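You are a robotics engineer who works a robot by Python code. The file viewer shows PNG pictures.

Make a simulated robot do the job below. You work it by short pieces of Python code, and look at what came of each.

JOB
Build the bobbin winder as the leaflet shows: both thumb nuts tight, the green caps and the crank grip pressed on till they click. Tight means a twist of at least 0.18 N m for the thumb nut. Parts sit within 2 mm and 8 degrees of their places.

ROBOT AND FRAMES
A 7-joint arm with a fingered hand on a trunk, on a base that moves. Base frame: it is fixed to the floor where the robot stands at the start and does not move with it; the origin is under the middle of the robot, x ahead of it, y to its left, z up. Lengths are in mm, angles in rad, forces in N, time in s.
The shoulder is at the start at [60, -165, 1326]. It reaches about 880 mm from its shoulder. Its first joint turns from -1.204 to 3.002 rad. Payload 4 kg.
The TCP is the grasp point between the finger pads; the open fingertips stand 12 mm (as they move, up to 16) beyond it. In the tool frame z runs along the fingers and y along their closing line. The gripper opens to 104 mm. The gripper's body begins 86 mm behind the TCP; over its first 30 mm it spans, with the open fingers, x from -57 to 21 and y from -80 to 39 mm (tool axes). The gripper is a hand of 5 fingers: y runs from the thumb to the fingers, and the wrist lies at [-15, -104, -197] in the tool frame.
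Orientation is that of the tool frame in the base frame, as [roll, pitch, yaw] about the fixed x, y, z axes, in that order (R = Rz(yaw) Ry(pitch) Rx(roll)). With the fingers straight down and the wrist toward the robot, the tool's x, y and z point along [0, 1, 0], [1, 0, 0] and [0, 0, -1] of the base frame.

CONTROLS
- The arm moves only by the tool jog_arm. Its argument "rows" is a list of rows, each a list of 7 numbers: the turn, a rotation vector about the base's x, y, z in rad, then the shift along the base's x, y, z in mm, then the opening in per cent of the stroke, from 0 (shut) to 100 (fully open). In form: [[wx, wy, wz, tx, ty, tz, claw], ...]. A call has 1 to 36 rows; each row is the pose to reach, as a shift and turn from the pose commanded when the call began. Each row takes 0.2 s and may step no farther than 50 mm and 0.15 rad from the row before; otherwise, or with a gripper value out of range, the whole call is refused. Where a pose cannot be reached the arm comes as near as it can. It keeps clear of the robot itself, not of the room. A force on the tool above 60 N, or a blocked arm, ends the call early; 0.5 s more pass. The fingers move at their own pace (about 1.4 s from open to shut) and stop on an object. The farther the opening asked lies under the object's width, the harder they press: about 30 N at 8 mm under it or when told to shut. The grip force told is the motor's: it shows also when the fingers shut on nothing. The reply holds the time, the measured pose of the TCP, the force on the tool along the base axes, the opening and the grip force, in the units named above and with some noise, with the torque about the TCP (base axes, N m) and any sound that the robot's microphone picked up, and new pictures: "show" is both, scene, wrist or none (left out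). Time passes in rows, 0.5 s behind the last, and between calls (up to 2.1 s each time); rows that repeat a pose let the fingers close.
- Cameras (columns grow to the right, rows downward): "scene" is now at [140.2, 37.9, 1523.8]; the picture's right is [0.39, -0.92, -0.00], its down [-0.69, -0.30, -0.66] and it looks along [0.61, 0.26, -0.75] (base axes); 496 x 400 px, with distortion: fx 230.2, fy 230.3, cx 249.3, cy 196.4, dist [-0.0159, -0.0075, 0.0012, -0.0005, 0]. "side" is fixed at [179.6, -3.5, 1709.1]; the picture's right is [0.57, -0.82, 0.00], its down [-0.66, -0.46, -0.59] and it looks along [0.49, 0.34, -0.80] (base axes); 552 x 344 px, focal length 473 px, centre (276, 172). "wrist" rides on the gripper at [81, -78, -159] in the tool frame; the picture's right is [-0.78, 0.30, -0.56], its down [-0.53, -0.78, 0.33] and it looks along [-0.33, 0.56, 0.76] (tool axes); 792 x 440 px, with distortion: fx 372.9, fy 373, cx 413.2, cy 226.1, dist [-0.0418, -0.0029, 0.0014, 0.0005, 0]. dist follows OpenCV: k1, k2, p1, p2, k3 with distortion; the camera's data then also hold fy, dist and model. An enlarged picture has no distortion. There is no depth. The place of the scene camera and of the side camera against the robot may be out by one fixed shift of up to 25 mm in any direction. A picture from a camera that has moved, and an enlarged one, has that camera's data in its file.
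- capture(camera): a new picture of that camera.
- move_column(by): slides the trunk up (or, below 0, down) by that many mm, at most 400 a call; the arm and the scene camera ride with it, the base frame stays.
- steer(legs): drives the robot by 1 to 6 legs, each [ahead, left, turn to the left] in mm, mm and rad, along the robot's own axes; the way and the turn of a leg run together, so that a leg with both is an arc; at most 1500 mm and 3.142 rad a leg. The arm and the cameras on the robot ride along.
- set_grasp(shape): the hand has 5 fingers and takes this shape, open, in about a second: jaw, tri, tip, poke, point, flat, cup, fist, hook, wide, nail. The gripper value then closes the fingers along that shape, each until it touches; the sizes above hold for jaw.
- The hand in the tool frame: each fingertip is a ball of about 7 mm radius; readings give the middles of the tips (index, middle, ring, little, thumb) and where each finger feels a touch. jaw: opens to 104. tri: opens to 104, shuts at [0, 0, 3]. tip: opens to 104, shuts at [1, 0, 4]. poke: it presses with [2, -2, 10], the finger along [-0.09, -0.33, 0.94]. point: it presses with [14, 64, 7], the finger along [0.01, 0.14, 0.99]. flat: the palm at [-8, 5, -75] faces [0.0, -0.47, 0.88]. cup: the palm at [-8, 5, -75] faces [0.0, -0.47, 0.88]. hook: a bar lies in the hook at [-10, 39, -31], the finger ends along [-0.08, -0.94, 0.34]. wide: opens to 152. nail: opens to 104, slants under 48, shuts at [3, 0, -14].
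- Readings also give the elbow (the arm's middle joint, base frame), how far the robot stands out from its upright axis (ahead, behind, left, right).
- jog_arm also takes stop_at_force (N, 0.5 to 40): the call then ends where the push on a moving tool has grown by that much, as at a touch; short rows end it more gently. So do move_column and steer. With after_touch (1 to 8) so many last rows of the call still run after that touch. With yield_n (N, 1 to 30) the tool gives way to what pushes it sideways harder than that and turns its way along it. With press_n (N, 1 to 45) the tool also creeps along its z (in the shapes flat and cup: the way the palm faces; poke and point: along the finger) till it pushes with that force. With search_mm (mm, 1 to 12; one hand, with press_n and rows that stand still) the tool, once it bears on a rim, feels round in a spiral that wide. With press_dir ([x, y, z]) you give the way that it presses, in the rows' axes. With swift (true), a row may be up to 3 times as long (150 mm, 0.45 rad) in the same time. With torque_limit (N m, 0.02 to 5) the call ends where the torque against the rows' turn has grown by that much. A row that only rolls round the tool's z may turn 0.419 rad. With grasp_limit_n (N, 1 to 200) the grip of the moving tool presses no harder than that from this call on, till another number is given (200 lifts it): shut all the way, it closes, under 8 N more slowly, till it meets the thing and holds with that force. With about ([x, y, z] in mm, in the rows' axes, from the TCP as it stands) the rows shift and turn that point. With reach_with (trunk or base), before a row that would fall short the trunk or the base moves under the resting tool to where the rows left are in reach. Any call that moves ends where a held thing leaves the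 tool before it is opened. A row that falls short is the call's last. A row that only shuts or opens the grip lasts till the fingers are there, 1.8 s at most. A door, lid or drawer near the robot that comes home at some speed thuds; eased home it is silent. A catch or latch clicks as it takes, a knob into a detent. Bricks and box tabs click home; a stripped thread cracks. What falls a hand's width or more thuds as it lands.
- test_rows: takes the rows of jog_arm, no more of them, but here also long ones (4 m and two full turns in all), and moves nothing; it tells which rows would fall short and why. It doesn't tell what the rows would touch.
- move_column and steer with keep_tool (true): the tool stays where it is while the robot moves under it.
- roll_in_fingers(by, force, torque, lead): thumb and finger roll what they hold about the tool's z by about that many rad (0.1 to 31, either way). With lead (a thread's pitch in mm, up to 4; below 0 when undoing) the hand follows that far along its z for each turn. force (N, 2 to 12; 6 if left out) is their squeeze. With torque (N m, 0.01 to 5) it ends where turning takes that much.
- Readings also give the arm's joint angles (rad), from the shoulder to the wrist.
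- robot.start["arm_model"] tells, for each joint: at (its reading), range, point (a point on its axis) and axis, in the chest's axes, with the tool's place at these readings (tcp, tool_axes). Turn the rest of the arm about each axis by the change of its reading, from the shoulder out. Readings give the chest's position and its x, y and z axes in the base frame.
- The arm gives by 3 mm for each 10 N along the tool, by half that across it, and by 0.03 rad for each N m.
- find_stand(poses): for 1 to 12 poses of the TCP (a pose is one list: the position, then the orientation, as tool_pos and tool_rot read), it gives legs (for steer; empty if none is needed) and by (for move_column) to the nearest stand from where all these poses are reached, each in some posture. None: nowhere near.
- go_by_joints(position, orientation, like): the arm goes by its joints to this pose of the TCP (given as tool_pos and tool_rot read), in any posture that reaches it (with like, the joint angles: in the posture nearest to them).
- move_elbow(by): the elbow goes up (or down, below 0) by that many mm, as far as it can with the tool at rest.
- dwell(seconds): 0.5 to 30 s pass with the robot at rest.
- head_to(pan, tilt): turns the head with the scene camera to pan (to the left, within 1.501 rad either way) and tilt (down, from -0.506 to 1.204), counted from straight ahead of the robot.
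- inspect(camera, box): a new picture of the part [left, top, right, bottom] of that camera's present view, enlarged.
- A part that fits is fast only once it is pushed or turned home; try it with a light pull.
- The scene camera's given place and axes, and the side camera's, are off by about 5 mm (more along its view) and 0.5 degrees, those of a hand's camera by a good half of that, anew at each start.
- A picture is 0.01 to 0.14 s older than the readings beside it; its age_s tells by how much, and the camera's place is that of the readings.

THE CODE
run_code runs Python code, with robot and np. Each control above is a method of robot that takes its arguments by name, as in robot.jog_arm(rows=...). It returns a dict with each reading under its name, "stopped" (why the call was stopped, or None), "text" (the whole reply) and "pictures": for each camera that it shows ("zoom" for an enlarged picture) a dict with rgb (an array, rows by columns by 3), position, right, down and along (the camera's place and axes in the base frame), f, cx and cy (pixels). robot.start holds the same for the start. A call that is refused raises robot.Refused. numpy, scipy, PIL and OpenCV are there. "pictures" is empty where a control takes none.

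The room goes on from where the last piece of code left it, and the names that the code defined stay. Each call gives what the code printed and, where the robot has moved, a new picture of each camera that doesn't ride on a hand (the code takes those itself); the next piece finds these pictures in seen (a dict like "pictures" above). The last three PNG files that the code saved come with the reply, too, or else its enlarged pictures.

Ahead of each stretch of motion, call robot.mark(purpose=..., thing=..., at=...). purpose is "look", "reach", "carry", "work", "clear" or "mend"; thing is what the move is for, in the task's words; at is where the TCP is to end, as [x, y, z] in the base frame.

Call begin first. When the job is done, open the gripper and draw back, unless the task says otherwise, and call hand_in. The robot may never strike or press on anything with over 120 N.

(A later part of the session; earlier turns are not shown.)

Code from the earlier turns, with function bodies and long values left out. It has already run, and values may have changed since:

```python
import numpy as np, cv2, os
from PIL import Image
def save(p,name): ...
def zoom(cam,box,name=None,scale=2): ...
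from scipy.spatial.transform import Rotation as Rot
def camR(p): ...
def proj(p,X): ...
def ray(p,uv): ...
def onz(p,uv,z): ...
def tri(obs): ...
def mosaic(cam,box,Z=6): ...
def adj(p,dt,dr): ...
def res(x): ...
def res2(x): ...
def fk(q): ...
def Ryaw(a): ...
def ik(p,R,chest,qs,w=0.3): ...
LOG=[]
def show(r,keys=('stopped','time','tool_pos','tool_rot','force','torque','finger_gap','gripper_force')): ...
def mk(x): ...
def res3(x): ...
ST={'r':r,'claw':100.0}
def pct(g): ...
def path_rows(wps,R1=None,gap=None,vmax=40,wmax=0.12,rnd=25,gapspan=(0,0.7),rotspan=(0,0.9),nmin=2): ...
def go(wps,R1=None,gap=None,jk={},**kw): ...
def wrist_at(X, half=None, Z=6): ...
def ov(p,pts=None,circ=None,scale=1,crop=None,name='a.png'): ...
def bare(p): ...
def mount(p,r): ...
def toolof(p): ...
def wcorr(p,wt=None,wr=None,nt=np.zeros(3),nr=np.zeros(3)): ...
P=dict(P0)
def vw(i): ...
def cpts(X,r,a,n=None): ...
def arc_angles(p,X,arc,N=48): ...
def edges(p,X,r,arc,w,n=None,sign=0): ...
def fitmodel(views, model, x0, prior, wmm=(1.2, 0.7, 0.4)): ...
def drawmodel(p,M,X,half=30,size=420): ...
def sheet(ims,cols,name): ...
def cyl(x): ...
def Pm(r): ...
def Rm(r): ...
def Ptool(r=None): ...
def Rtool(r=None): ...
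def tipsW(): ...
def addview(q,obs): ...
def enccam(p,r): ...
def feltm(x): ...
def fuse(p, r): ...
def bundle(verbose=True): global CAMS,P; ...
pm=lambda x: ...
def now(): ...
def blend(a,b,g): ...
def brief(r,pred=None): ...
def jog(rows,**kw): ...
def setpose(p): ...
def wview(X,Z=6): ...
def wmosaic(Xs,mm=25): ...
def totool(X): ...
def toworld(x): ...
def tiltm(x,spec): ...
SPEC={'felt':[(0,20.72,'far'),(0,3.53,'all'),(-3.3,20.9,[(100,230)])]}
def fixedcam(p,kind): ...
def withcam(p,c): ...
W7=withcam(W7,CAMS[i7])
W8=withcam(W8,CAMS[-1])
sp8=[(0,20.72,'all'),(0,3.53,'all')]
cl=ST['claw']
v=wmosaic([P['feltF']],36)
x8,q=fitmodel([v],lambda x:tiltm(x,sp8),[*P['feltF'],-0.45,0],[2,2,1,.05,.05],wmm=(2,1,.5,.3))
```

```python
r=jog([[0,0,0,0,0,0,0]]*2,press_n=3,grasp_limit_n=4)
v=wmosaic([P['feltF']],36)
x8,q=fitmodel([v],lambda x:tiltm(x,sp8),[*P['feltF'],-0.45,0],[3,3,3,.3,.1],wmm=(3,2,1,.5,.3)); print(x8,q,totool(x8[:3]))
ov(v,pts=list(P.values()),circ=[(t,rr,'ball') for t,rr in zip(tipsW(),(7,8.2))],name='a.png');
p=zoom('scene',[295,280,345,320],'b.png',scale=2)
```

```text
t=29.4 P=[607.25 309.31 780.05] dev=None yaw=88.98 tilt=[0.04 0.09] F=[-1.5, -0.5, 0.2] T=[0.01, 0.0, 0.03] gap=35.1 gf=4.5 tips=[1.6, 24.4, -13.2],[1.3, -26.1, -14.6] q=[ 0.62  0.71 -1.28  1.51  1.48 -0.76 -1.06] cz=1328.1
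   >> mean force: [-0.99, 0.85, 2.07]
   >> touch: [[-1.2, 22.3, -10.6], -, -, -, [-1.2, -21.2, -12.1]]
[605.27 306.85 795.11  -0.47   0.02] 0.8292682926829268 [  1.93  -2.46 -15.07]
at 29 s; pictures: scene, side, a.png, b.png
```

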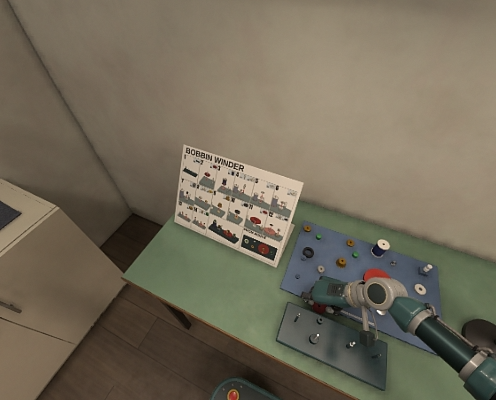

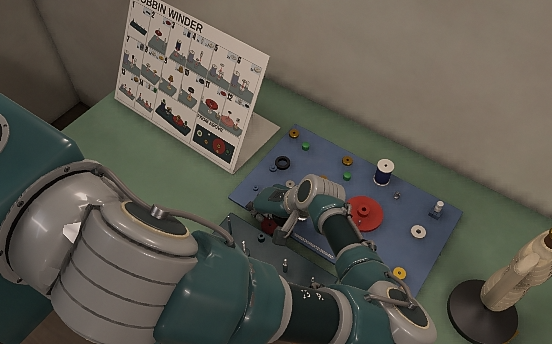

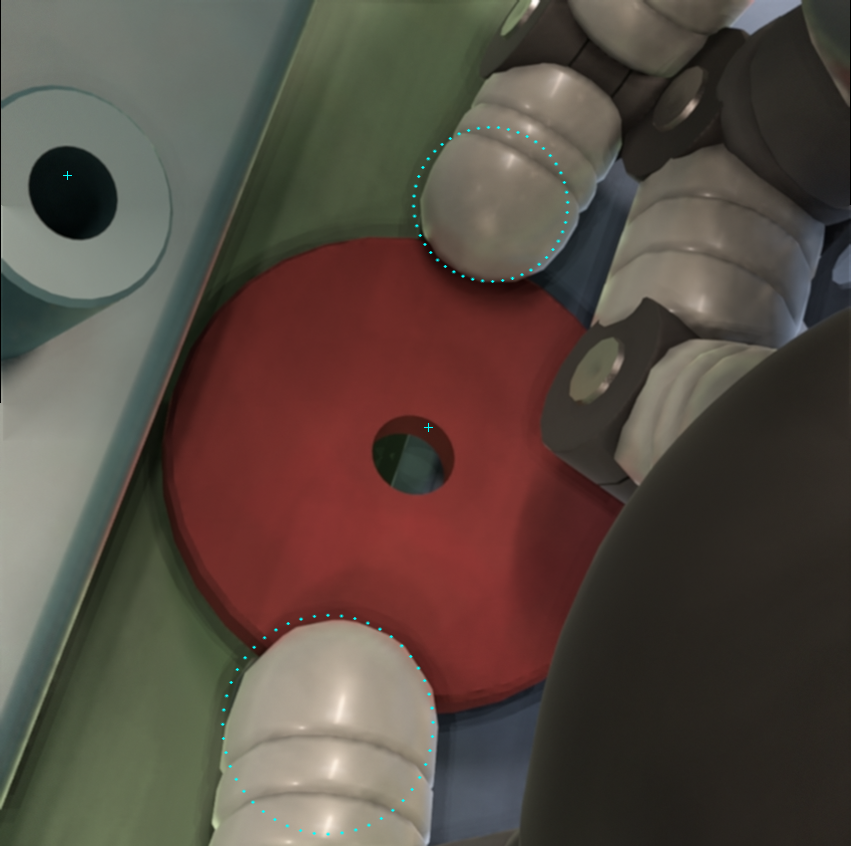

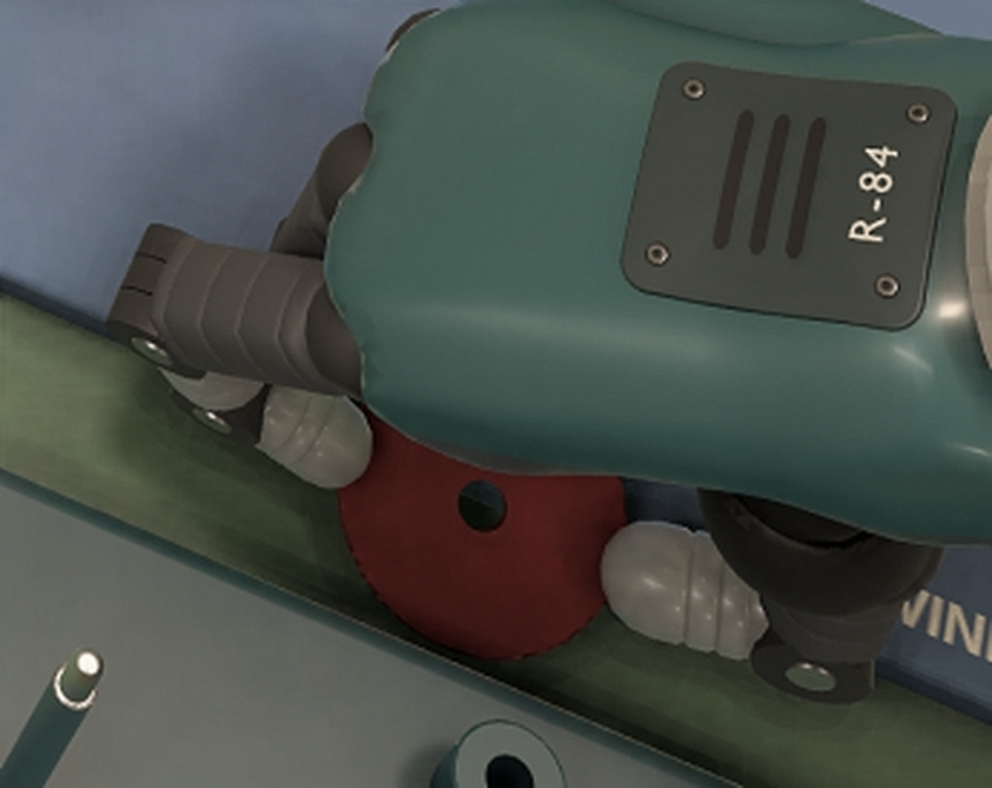

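```python
r=jog([[0,0,0,0,0,z,0] for z in (4,11,18)])
v=wmosaic([toworld([0,0,-13])],36)
x9,q=fitmodel([v],lambda x:tiltm(x,sp8),[*toworld([1.9,-2.4,-15]),-0.45,0],[3,3,3,.3,.1],wmm=(3,2,1,.5,.3)); print(x9,q,totool(x9[:3]))
sheet([drawmodel(v,tiltm(x9,sp8),toworld([0,0,-13]),36,800)],1,'a.png')
p=zoom('scene',[295,280,345,320],'b.png',scale=2)
```

```text
t=30.7 P=[607.04 309.34 798.42] dev=[-0.42  0.05  0.74] yaw=88.97 tilt=[0.03 0.07] F=[0.6, -1.2, 0.3] T=[0.0, 0.0, -0.01] gap=32.7 gf=3.1 tips=[2.3, 24.1, -12.5],[0.7, -24.8, -15.1] q=[ 0.64  0.73 -1.28  1.57  1.46 -0.78 -1.01] cz=1326.9
   >> touch: [[-2.3, 18.9, -7.5], -, -, -, [-2.3, -19.6, -7.8]]
[605.1  307.58 811.85  -0.53   0.08] 0.8589743589743589 [  1.9   -1.77 -13.43]
at 31 s; pictures: scene, side, a.png, b.png
```

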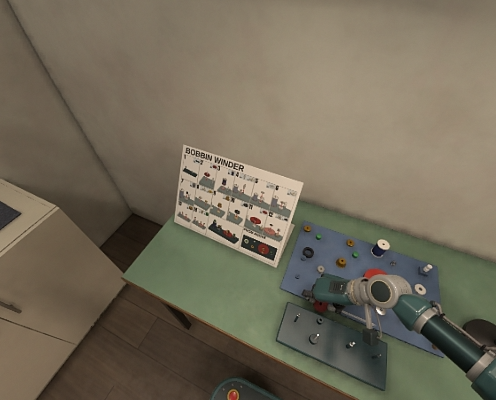

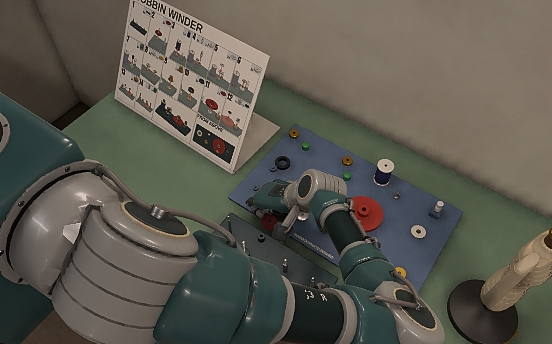

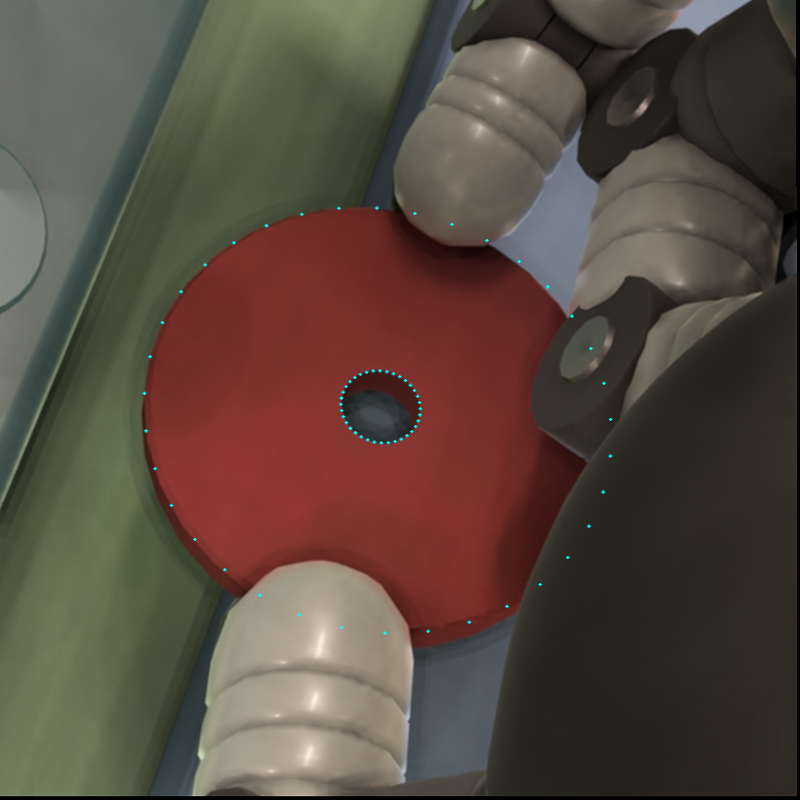

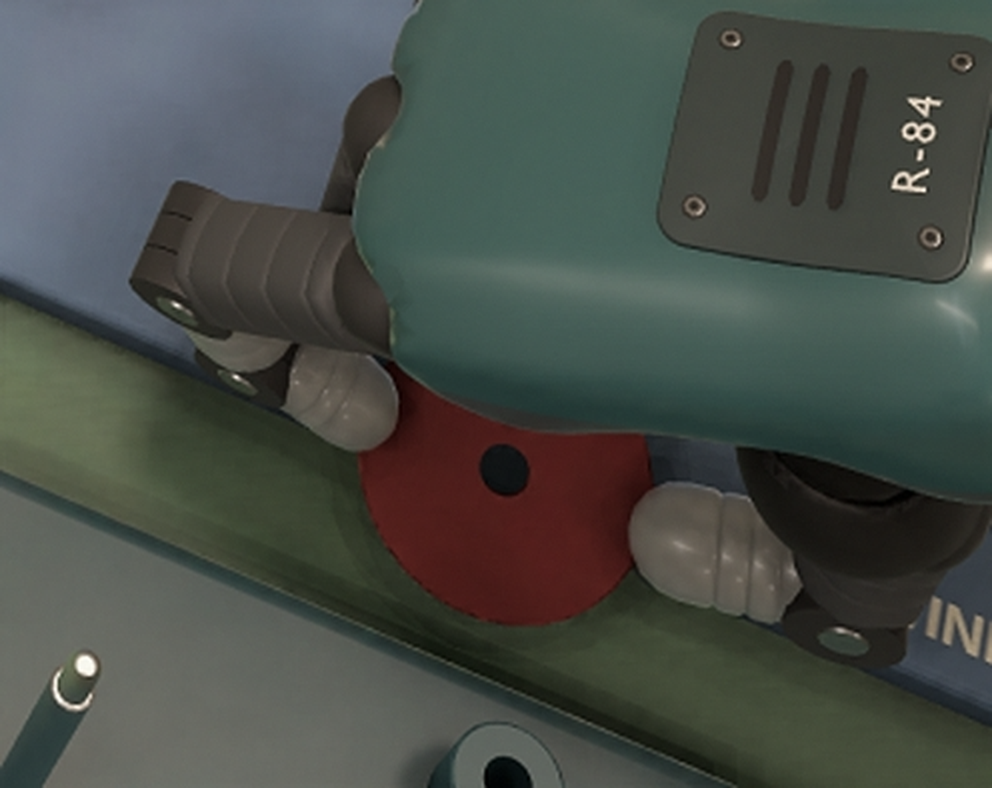

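```python
robot.mark(purpose='mend',thing='lay the tilted red felt disc flat on the board',at=[639,357,781])
r=go([[630,345,800],[639,357,797],[639,357,785.5]],vmax=16,rnd=8)
r=jog([[0,0,0,0,0,0,0]]*5,press_n=3)
v=wmosaic([toworld([0,0,-13])],36)
spF=[(0,20.72,'far'),(0,3.53,'all'),(-3.3,20.9,[(100,230)])]
x9,q=fitmodel([v],lambda x:tiltm(x,spF),[*toworld([1,-1,-12]),0,0],[3,3,3,.3,.1],wmm=(3,2,1,.5,.3)); print(x9,q,totool(x9[:3]))
sheet([drawmodel(v,tiltm(x9,spF),toworld([0,0,-13]),36,800)],1,'a.png')
p=zoom('scene',[285,265,335,305],'b.png',scale=2)
```

```text
t=32.1 P=[638.39 357.23 785.61] dev=[-1.22  0.47  0.21] yaw=88.96 tilt=[-0.02  0.08] F=[-0.2, 0.5, 0.4] T=[0.05, -0.03, -0.05] gap=33.3 gf=2.9 tips=[2.2, 24.3, -13.8],[2.0, -26.1, -15.8] q=[ 0.68  0.56 -1.28  1.4   1.44 -0.81 -1.01] cz=1326.9
   >> touch: [[-1.2, 18.5, -8.3], -, -, -, [-0.1, -19.5, -8.8]]
t=33.3 P=[639.09 356.55 783.31] dev=None yaw=88.94 tilt=[0.08 0.15] F=[0.7, 0.6, 2.1] T=[0.03, 0.03, 0.02] gap=33.7 gf=3.3 tips=[2.1, 22.7, -13.4],[2.0, -26.1, -15.8] q=[ 0.68  0.56 -1.28  1.4   1.44 -0.8  -1.02] cz=1327.0
   >> mean force: [0.1, 0.12, 1.66]
   >> touch: [[-0.3, 19.5, -9.5], -, -, -, [1.4, -19.8, -10.0]]
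[638.94 355.88 795.23   0.09   0.1 ] 0.6176470588235294 [  0.12  -0.64 -11.91]
at 33 s; pictures: scene, side, a.png, b.png
```

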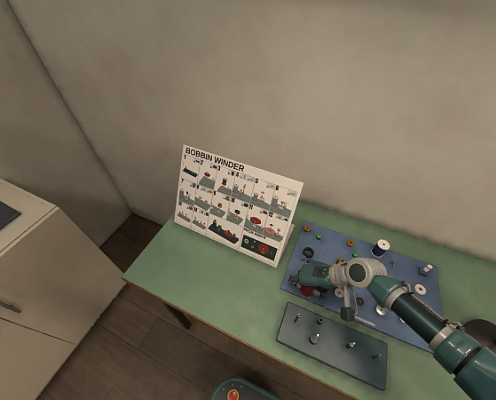

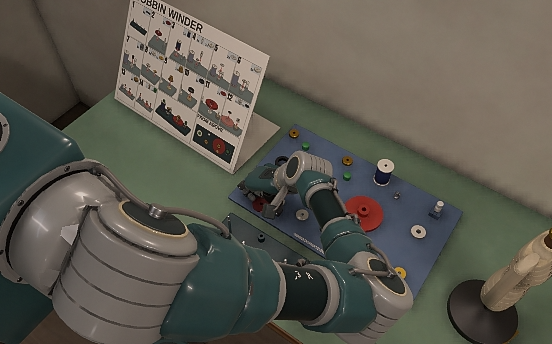

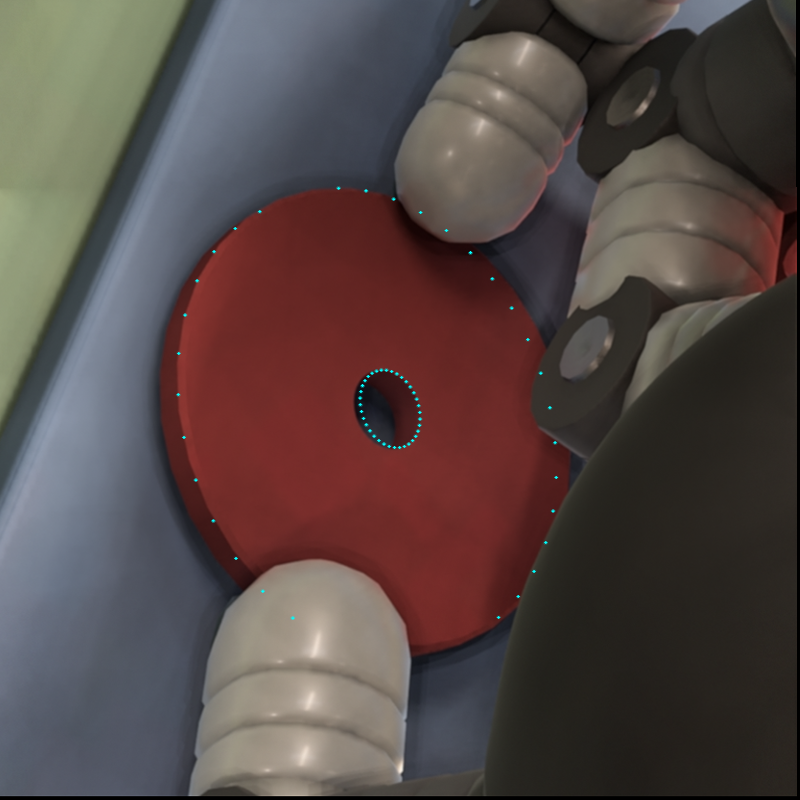

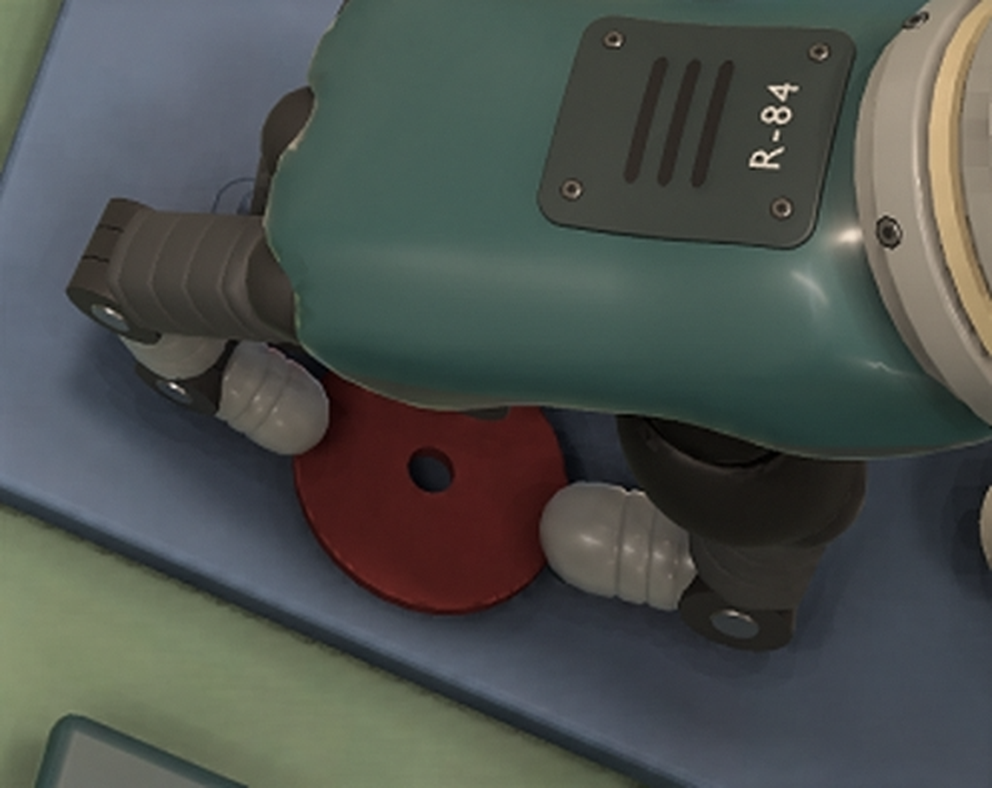

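```python
def chroma(p,k=3.0):
    L=np.log(cv2.GaussianBlur(p['rgb'].astype(np.float32),(0,0),0.8)+10); m=L.mean(2,keepdims=True)
    q=dict(p); q['rgb']=((m+k*(L-m))*50).astype(np.float32); return q
def fitpart(v,spec,X0,tilt=(0,0),prior=(3,3,2),tprior=0.15,k=3.0,w0=(2.5,1.5,0.8)):
    vc=chroma(v,k)
    x,q=fitmodel([vc],lambda x:tiltm([*x,*tilt],spec),X0,prior,wmm=w0)
    x=np.r_[x,tilt]
    if tprior>0: x,q=fitmodel([vc],lambda x:tiltm(x,spec),x,[*prior,tprior,tprior],wmm=(0.8,0.5,0.3))
    return x,q
SPEC['felt']=[(0,20.72,[(-80,80)]),(0,3.53,'all'),(-3.4,20.9,[(100,230)])]
x9,q=fitpart(v,SPEC['felt'],toworld([0.5,-1,-11])); print('on board',x9,np.degrees(x9[3:]),q,totool(x9[:3]))
im0=drawmodel(v,tiltm(x9,SPEC['felt']),toworld([0,0,-13]),32,700)
r=jog([[0,0,0,0,0,z,0] for z in (4,11,18)])
v=wmosaic([toworld([0,0,-13])],36)
x9,q=fitpart(v,SPEC['felt'],toworld([0.5,-1,-11])); print('lifted',x9,np.degrees(x9[3:]),q,totool(x9[:3]))
sheet([im0,drawmodel(v,tiltm(x9,SPEC['felt']),toworld([0,0,-13]),32,700)],2,'a.png')
```

```text
on board [637.91 354.93 796.69  -0.01   0.07] [-0.57  3.94] 0.810126582278481 [  1.13  -1.61 -13.38]
t=34.4 P=[638.92 356.2  800.73] dev=[-0.34 -0.69 -1.16] yaw=88.94 tilt=[0.07 0.07] F=[-0.1, 0.8, 0.5] T=[0.0, 0.0, 0.01] gap=33.3 gf=3.1 tips=[2.1, 22.7, -13.4],[2.7, -24.7, -15.3] q=[ 0.7   0.59 -1.27  1.45  1.42 -0.82 -0.97] cz=1326.9
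   >> touch: [[-2.0, 18.0, -7.2], -, -, -, [1.2, -20.2, -9.8]]
lifted [637.98 355.19 813.26  -0.11   0.08] [-6.32  4.77] 0.8461538461538461 [  0.9   -1.01 -12.53]
at 34 s; pictures: scene, side, a.png
```

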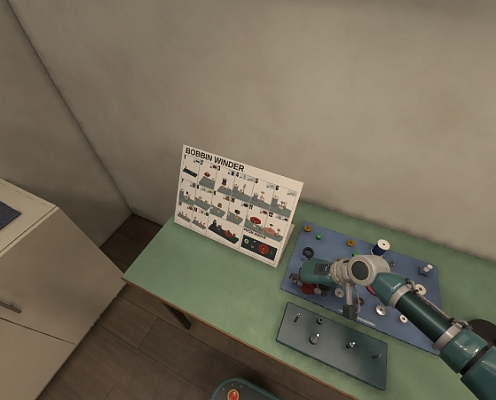

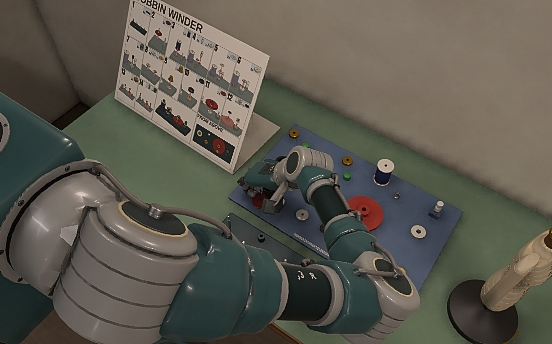

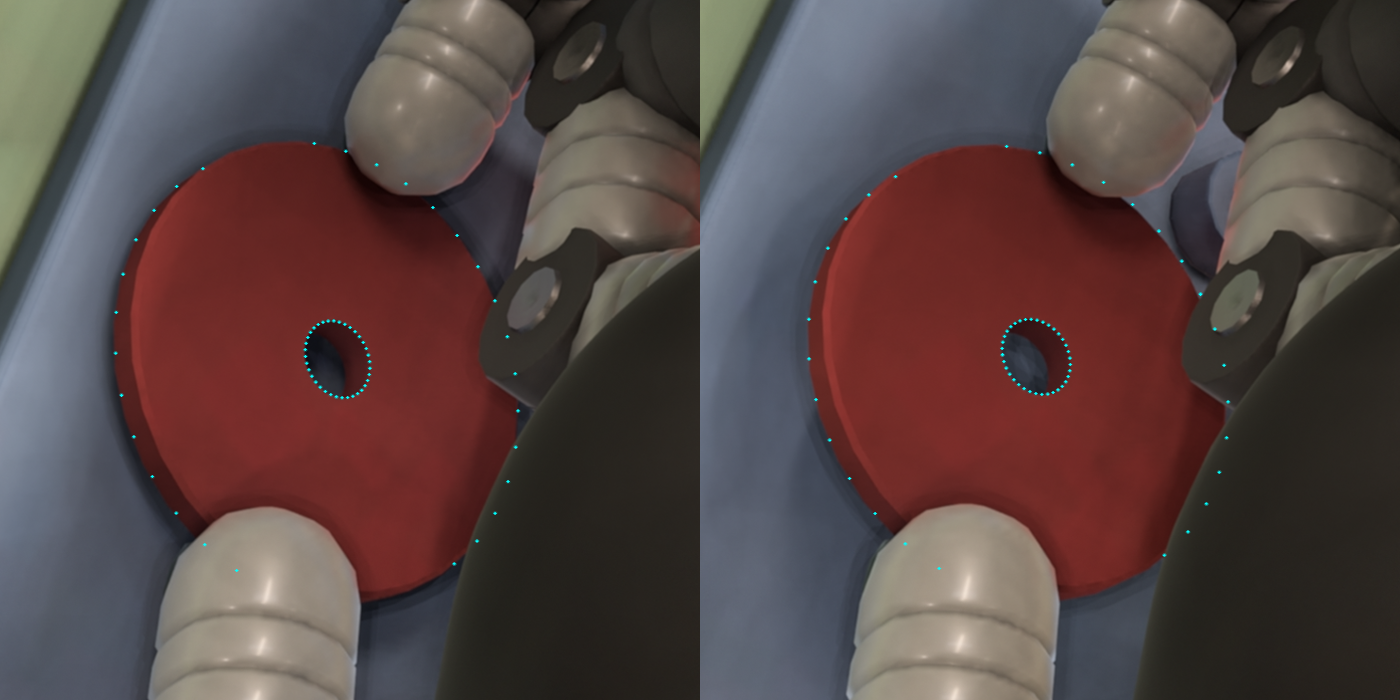

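```python
im0=drawmodel(v,tiltm(x9,SPEC['felt']),toworld([0,0,-13]),32,700)
r=robot.dwell(seconds=2); brief(r,ST['pose'])
v=wmosaic([toworld([0,0,-13])],36)
x9,q=fitpart(v,SPEC['felt'],x9[:3],tilt=x9[3:]); print('later',x9,np.degrees(x9[3:]),q,totool(x9[:3]))
sheet([im0,drawmodel(v,tiltm(x9,SPEC['felt']),toworld([0,0,-13]),32,700)],2,'a.png')
```

```text
t=36.4 P=[638.82 356.15 800.42] dev=[-0.19 -0.1  -0.62] yaw=88.94 tilt=[0.06 0.06] F=[0.0, 0.3, 0.7] T=[0.05, -0.02, 0.04] gap=33.3 gf=3.0 tips=[2.1, 22.7, -13.4],[2.7, -24.7, -15.3] q=[ 0.7   0.58 -1.27  1.45  1.43 -0.82 -0.98] cz=1326.9
   >> mean force: [-0.04, -0.01, -0.19]
   >> touch: [[-2.3, 18.4, -8.3], -, -, -, [1.1, -19.7, -10.7]]
later [637.89 355.14 812.94  -0.11   0.08] [-6.04  4.78] 0.7974683544303798 [  0.91  -1.02 -12.52]
at 36 s; pictures: scene, side, a.png
```

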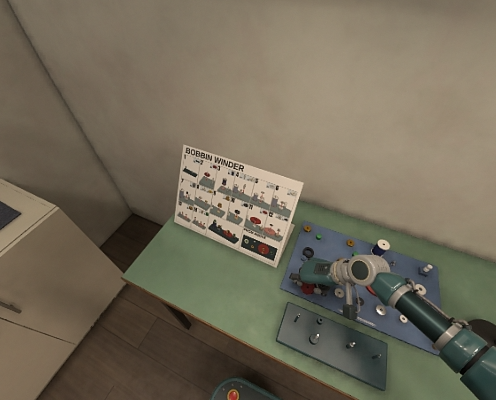

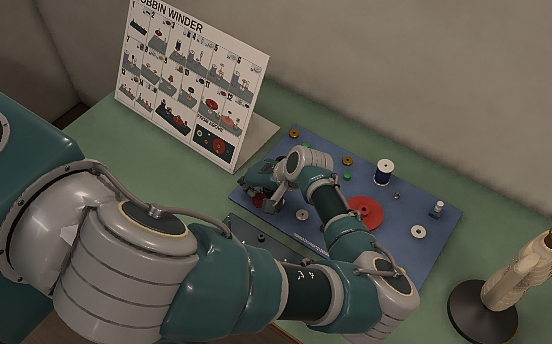

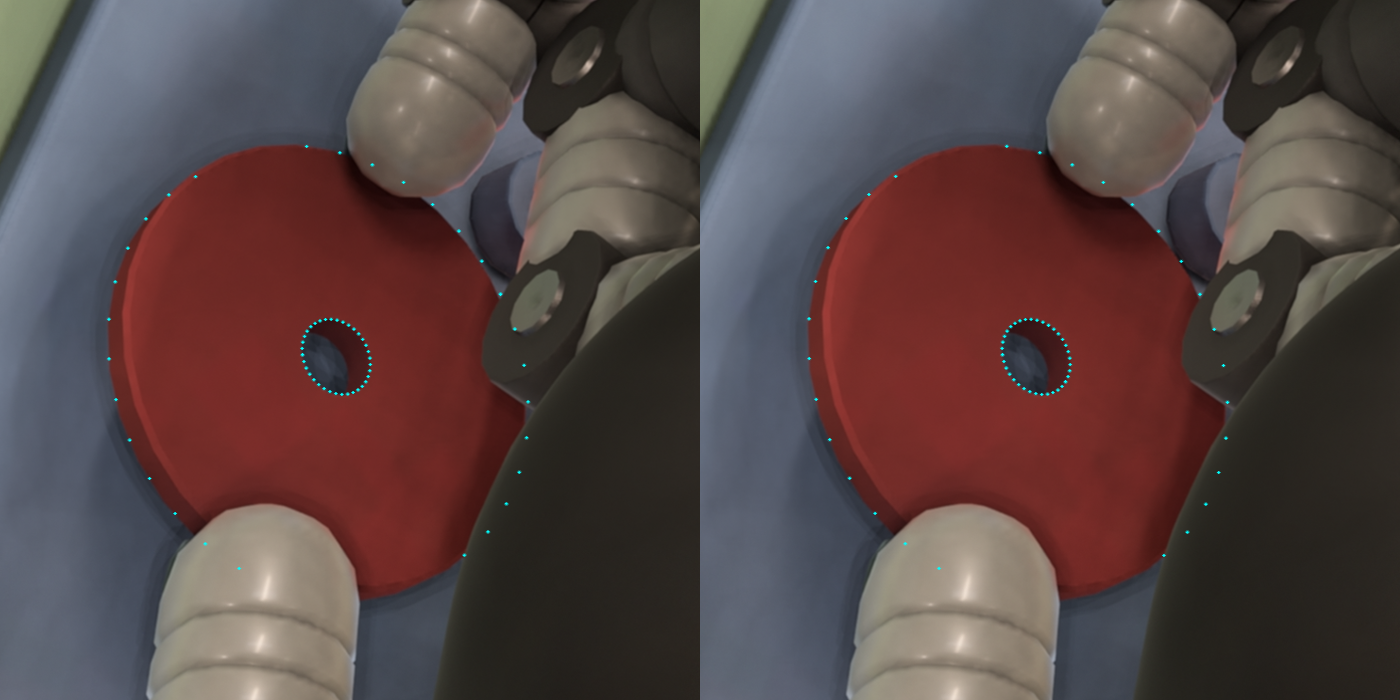

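```python
HELD=dict(c=totool(x9[:3]),n=Rtool().T@(np.r_[x9[3:],1]/np.linalg.norm(np.r_[x9[3:],1])))
V={i:vw(i) for i in (0,2,3)}; V[7]=withcam(W7,CAMS[7]); V[8]=withcam(W8,CAMS[8])
SIDES=[(90,91),(270,271)]
def shaft(x,y,z0,z1,r,n=6): return [([x,y,z],r,SIDES) for z in np.linspace(z0,z1,n)]
def mA(x): return [([x[0],x[1],x[2]],x[3],'near')]+shaft(x[0],x[1],x[2]+5,x[4]-3,x[3],8)+[([x[0],x[1],x[4]],x[3],[(95,266)])]+shaft(x[0],x[1],x[4]+4,x[5]-1.5,x[6],3)+[([x[0],x[1],x[5]],x[6]-.3,'far')]
def mS(x): return [([x[0],x[1],x[2]],x[3],'near'),([x[0],x[1],x[4]],x[5],'all'),([x[0],x[1],x[4]-.4],x[3],'far')]+shaft(x[0],x[1],x[2]+3,x[4]-3,x[3],4)
def mB(x): return [([x[0],x[1],x[2]],x[3],'near'),([x[0],x[1],x[4]],x[3]-.3,[(100,260)])]+shaft(x[0],x[1],x[2]+3,x[4]-3,x[3],4)+shaft(x[0],x[1],x[4]+5,x[5]-3,x[6],8)+[([x[0],x[1],x[5]],x[6]-.3,'far')]
out=[]; BM={}
for n,m,x0,pr,vs,half in [('A',mA,[*P['A'][:2],800,3,860,870.2,2.3],[.7,.7,2,.4,2,1,.5],[0,3,7,2],30),('sock',mS,[*P['sock'][:2],800,8,815.6,3.3],[.7,.7,2,.5,1,.5],[0,2,7,8],16),
   ('B',mB,[*P['B'][:2],800,12,816,859,3],[.7,.7,2,.5,2,1,.4],[0,3,2,1],30),('C',mA,[*P['C'][:2],800,5,833,847.3,3],[.7,.7,2,.5,2,1,.5],[0,3,2,1],26),('D',mA,[*P['D'][:2],800,3,836,845.5,2.3],[.7,.7,2,.5,2,1,.5],[0,3,2,1],26)]:
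    Vs=[V[i] if i in V else vw(i) for i in vs]
    x,q=fitmodel(Vs,m,x0,pr,wmm=(1.5,1,.6,.4)); BM[n]=x; print(n,x,round(q,2),P[n])
    out+=[drawmodel(p,m(x),[x[0],x[1],(x[2]+P[n][2])/2],half,380) for p in Vs]
sheet(out,4,'a.png')
```

```text
A [536.01 364.03 799.67   2.97 860.03 871.24   1.32] 0.89 [535.99 363.94 870.7 ]
sock [562.12 301.04 799.07   7.66 815.59   3.34] 0.88 [562.12 301.01 815.58]
B [511.04 306.9  799.58  10.85 815.3  860.53   1.95] 0.89 [511.23 307.18 859.27]
C [531.08 219.   799.67   4.88 832.92 848.99   2.07] 0.92 [531.13 218.99 847.78]
D [531.2  155.04 799.53   2.89 835.88 844.66   1.87] 0.9 [530.94 154.97 845.93]
at 36 s; pictures: a.png
```

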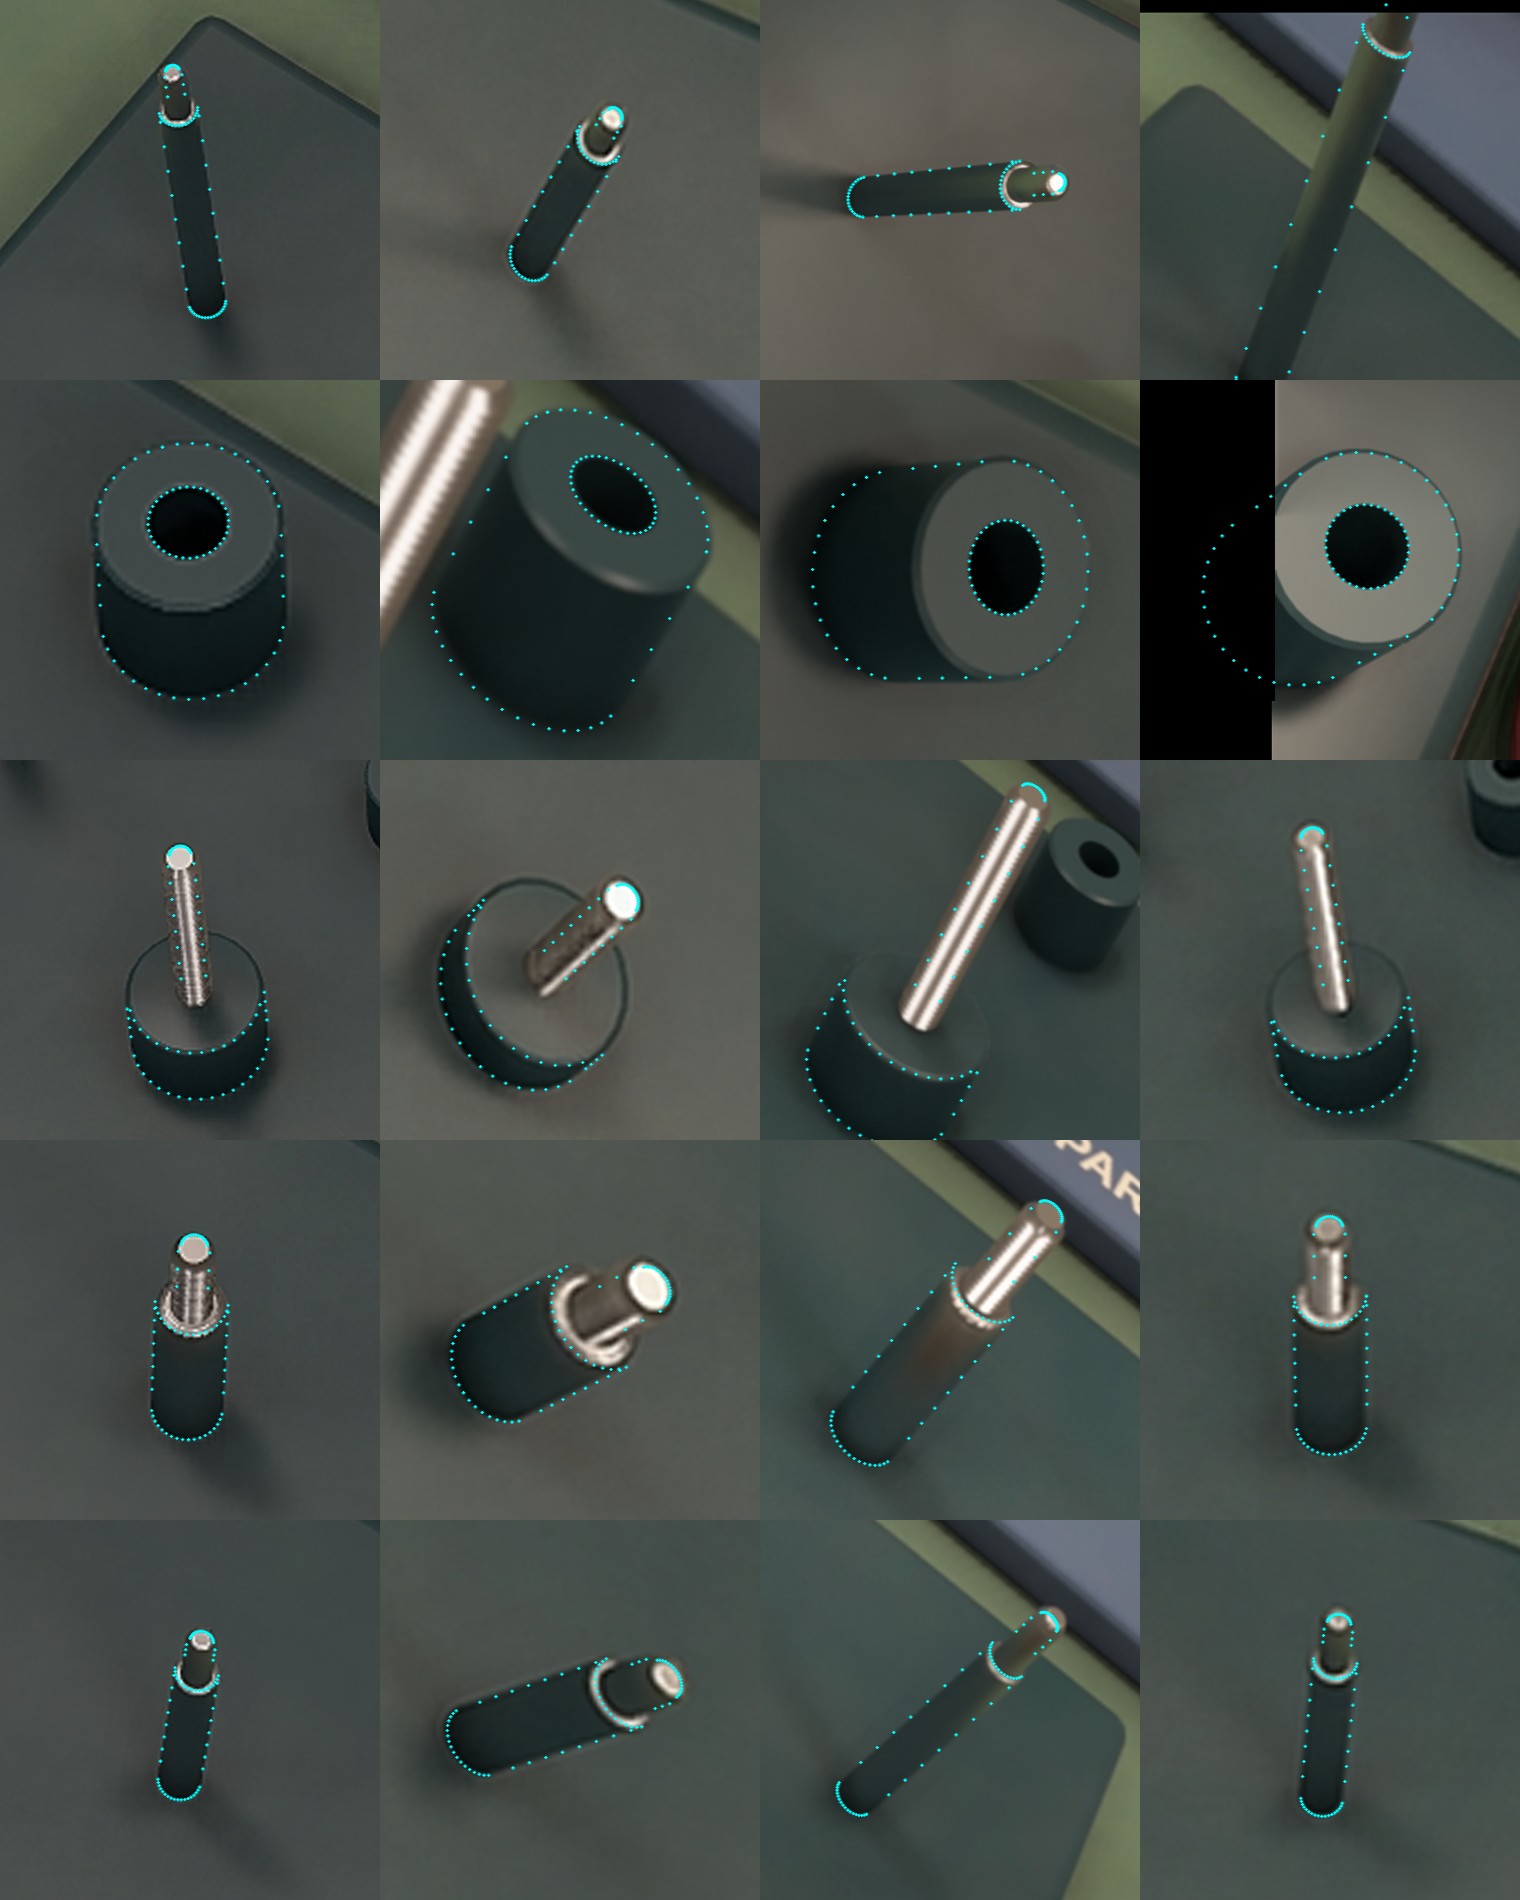

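```python
AXY=np.array([536.0,364.0]); BXY=np.array([511.1,307.0]); CXY=np.array([531.1,219.0]); DXY=np.array([531.1,155.0]); SXY=np.array([562.1,301.0]); ZB=799.6
def Rlevel(yaw,n_tool):
    R=Ryaw(yaw); n=R@n_tool; ax=np.cross(n,[0,0,1.]); s=np.linalg.norm(ax)
    return R if s<1e-9 else Rot.from_rotvec(ax/s*np.arctan2(s,n[2])).as_matrix()@R
def tcp_for(X,R,c=None): return np.array(X,float)-R@(HELD['c'] if c is None else c)
STAT={
 'A':[([*AXY,ZB],3,'near')]+shaft(*AXY,ZB+5,835,3,7),
 'sock':[([*SXY,815.6],3.34,'all'),([*SXY,815.2],7.7,'far')],
 'B':[([*BXY,ZB],10.9,'near'),([*BXY,815.3],10.6,[(100,260)])],
 'C':[([*CXY,ZB],4.9,'near')]+shaft(*CXY,ZB+4,825,4.9,5),
 'D':[([*DXY,ZB],2.95,'near')]+shaft(*DXY,ZB+4,828,2.95,6)}
def resect(v,M,wmm=(2,1.2,.6,.35),update=True,st=0.6,sr=0.002):
    Pt,Rt=v['tool']
    def mv(x):
        R=Rot.from_rotvec(x[3:]).as_matrix()
        return [(Pt+x[:3]+R@(np.array(c[0])-Pt),c[1],c[2],R@(np.array(c[3]) if len(c)>3 else np.array([0,0,1.]))) for c in M]
    x,q=fitmodel([v],mv,np.zeros(6),[st]*3+[sr]*3,wmm=wmm)
    R=Rot.from_rotvec(x[3:]).as_matrix()
    new=(Pt-R.T@x[:3],R.T@Rt)
    print('resect: tool shift',new[0]-Pt,'rot mrad',-x[3:]*1000,'inliers',round(q,2))
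    if update: ST['pose']=new
    w=dict(v); c=wcorr(v['raw'],nt=new[0]-toolof(v['raw'])[0],nr=Rot.from_matrix(new[1]@toolof(v['raw'])[1].T).as_rotvec())
    return withcam(w,c)
def fitheld(v,name,tprior=0.1,**kw):
    n=Rtool()@HELD['n']
    x,q=fitpart(v,SPEC[name],toworld(HELD['c']),tilt=n[:2]/n[2],tprior=tprior,**kw)
    n=np.r_[x[3:],1]; n/=np.linalg.norm(n); old=HELD['c']
    HELD.update(c=totool(x[:3]),n=Rtool().T@n)
    print('held',x[:3],'tilt deg',np.degrees(x[3:]),'q',round(q,2),'in tool',HELD['c'],'change',HELD['c']-old)
    return x
def overlay(v,M,name='a.png',scale=1.0):
    im=cv2.resize(v['rgb'],None,fx=scale,fy=scale,interpolation=cv2.INTER_AREA if scale<1 else cv2.INTER_CUBIC).copy()
    for c in M:
        for q in proj(v,cpts(c[0],c[1],arc_angles(v,c[0],c[2],36),c[3] if len(c)>3 else None)):
            q=(q+.5)*scale-.5; cv2.circle(im,(int(q[0]*16),int(q[1]*16)),16,(0,255,255),-1,cv2.LINE_AA,4)
    Image.fromarray(im).save(name)
robot.mark(purpose='carry',thing='red felt disc onto the spool pin',at=[536,364,795])
R1=Rlevel(20,HELD['n']); T=tcp_for([*AXY,881],R1); p=Ptool()
rows=path_rows([p+[0,0,45],[590,360,888],T+[0,0,14],T],R1,vmax=26,wmax=0.12,rotspan=(0.08,0.88)); print(len(rows),robot.test_rows(rows=rows)['text'][:60])
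r=jog(rows)
v=wmosaic([toworld(HELD['c']),[*AXY,ZB],[*SXY,815]],28)
v=resect(v,STAT['A']+STAT['sock']); x=fitheld(v,'felt')
overlay(v,STAT['A']+STAT['sock']+tiltm(x,SPEC['felt']))
```

```text
18 every row is in reach
fingertips at the last pose, as now be
t=40.2 P=[537.6  365.55 868.36] dev=[-0.37  0.94 -0.43] yaw=19.76 tilt=[2.29 7.15] F=[0.1, -0.3, 0.6] T=[-0.01, 0.02, -0.01] gap=33.3 gf=3.1 tips=[2.1, 22.7, -13.4],[2.7, -24.7, -15.3] q=[ 0.04  0.62 -0.93  2.18 -0.04 -1.07  0.84] cz=1326.7
   >> touch: [[-3.4, 19.0, -8.2], -, -, -, [0.9, -20.6, -9.1]]
resect: tool shift [ 0.33  0.56 -0.15] rot mrad [-6.29  0.3  -0.92] inliers 0.87
held [536.33 365.22 879.94] tilt deg [ 0.27 -0.08] q 0.68 in tool [  0.86  -0.88 -11.8 ] change [-0.05  0.14  0.72]
at 40 s; pictures: scene, side, a.png
```

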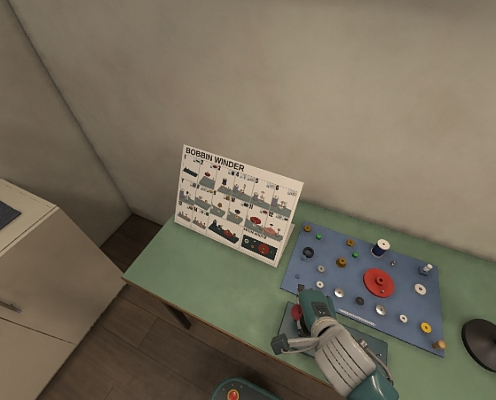

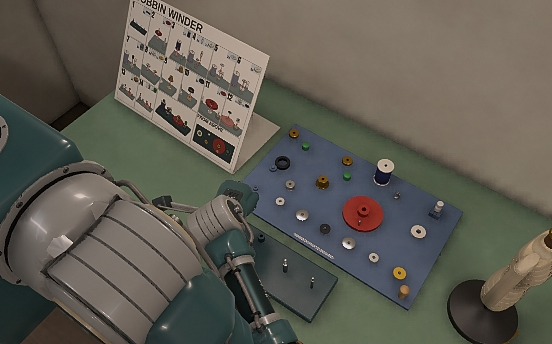

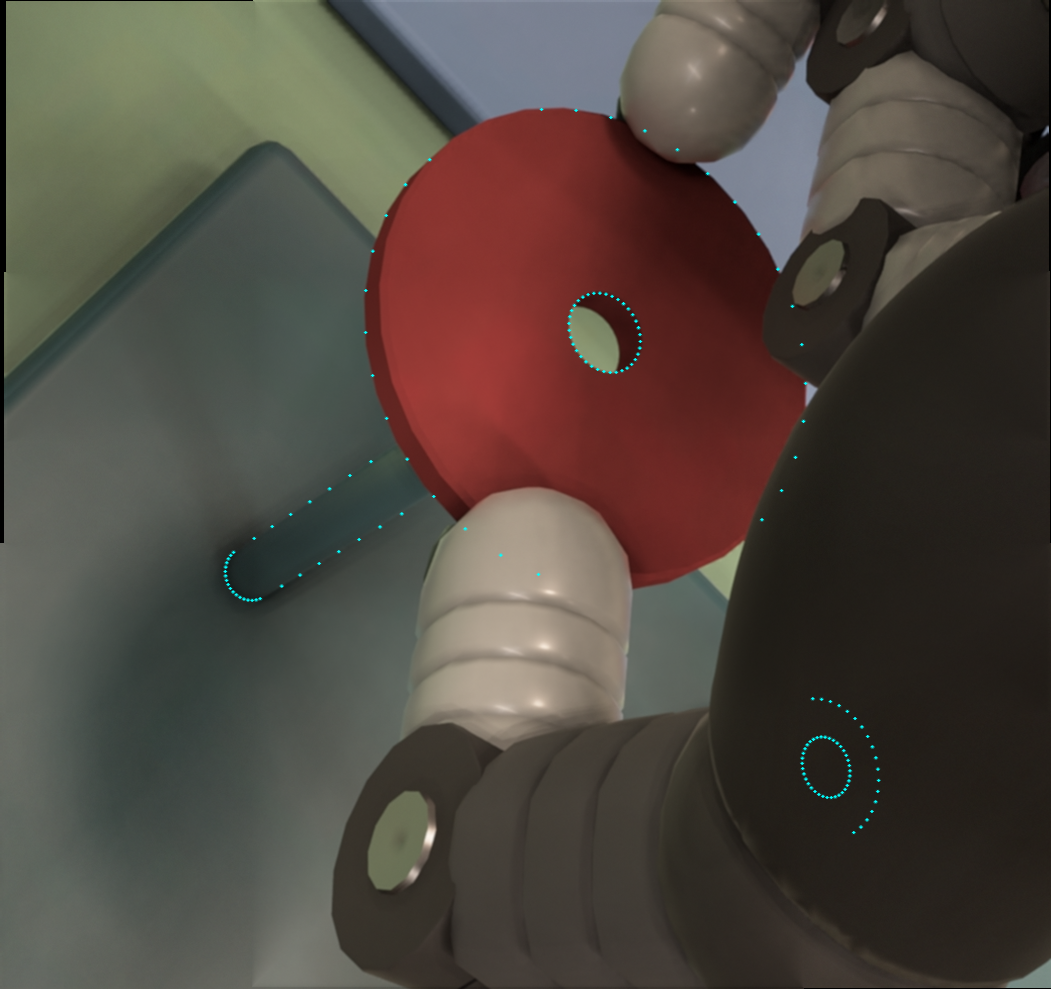

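```python
HANDPOLY=np.array([(447,232),(440,205),(485,165),(505,152),(545,156),(610,195),(725,285),(800,285),(800,450),(595,450),(535,362),(470,395),(440,402),(418,372),(420,335),(433,305),(432,275)],float)
def handmask(v):
    # True where the hand may hide the view
    raw=dict(position=np.zeros(3),right=np.array([1.,0,0]),down=np.array([0,1.,0]),along=np.array([0,0,1.]),f=372.9,fy=373.,cx=413.2,cy=226.1,dist=np.array([-0.0418,-0.0029,0.0014,0.0005,0]))
    d=ray(raw,HANDPOLY); U=d[:,:2]/d[:,2:]*v['f']+[v['cx'],v['cy']]
    m=np.zeros(v['rgb'].shape[:2],np.uint8); cv2.fillPoly(m,[U.round().astype(np.int32)],1)
    Pt,Rt=v['tool']; ft=np.array(ST['r']['fingertips']); nail=ST['r']['shape']=='nail' and ft[0][2]<-5
    chains=[([ft[0],ft[0]+([0,18,-11] if nail else [1,6,-20]),ft[0]+([2,33,-32] if nail else [3,12,-45])],[7.6,9.5,10.5]),([ft[4],ft[4]+([0,-26,-16] if nail else [0,-6,-29]),np.array([0,-55,-70.])],[8.6,11.5,14])]
    if ST['r']['shape'] in('tri','jaw'): chains.append(([ft[1],ft[1]+[0,6,-20],ft[1]+[0,12,-45]],[7.6,9.5,10.5]))
    for pts,rs in chains:
        for i in range(len(pts)-1):
            for t in np.linspace(0,1,12):
                X=Pt+Rt@(np.array(pts[i])*(1-t)+np.array(pts[i+1])*t); rr=rs[i]*(1-t)+rs[i+1]*t
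                u=proj(v,X)[0]; cv2.circle(m,(int(u[0]),int(u[1])),int(rr*v['f']/((X-v['position'])@v['along'])),1,-1)
    return m
_edges0=edges
def edges(p,X,r,arc,w,n=None,sign=0):
    a,U,Nn=_edges0(p,X,r,arc,w,n,sign)
    if p.get('mask') is not None and len(a):
        H,W=p['mask'].shape; ok=p['mask'][np.clip(U[:,1].astype(int),0,H-1),np.clip(U[:,0].astype(int),0,W-1)]==0
        a,U,Nn=a[ok],U[ok],Nn[ok]
    return a,U,Nn
def masked(v,extra=()):
    w=dict(v); m=handmask(v)
    for hull in extra:
        U=np.vstack([proj(v,cpts(c[0],c[1],np.linspace(0,6.28,30),c[3] if len(c)>3 else None)) for c in hull]); cv2.fillConvexPoly(m,cv2.convexHull(U.round().astype(np.int32)),1)
    w['mask']=m; return w
def overlay(v,M,name='a.png',scale=1.0):
    im=cv2.resize(v['rgb'],None,fx=scale,fy=scale,interpolation=cv2.INTER_AREA if scale<1 else cv2.INTER_CUBIC).copy()
    if v.get('mask') is not None:
        cs,_=cv2.findContours(cv2.resize(v['mask'],im.shape[1::-1],interpolation=cv2.INTER_NEAREST),cv2.RETR_LIST,cv2.CHAIN_APPROX_NONE); cv2.drawContours(im,cs,-1,(160,90,160),1)
    for c in M:
        for q in proj(v,cpts(c[0],c[1],arc_angles(v,c[0],c[2],36),c[3] if len(c)>3 else None)):
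            q=(q+.5)*scale-.5; cv2.circle(im,(int(q[0]*16),int(q[1]*16)),16,(0,255,255),-1,cv2.LINE_AA,4)
    if name: Image.fromarray(im).save(name)
    return im
ST['pose']=LOG[-1]['pose']
v=wmosaic([toworld(HELD['c']),[*AXY,ZB]],30)
hull=[(toworld(HELD['c'])+[0,0,dz],22.5) for dz in(0,-4)]
v=resect(masked(v,[hull]),STAT['A']); v=masked(v); x=fitheld(v,'felt')
overlay(v,STAT['A']+tiltm(x,SPEC['felt']))
s2=fixedcam(zoom('scene',[270,285,335,337]),'scene')
overlay(s2,STAT['A']+STAT['sock']+STAT['B']+[(x[:3],20.72,'all'),(x[:3],3.5,'all')],'b.png',2);
```

```text
resect: tool shift [0.09 0.61 0.31] rot mrad [-5.95  0.19 -0.  ] inliers 0.87
held [536.17 365.27 880.51] tilt deg [-0.5   0.69] q 0.73 in tool [  0.84  -0.8  -11.91] change [-0.02  0.07 -0.11]
at 40 s; pictures: a.png, b.png
```

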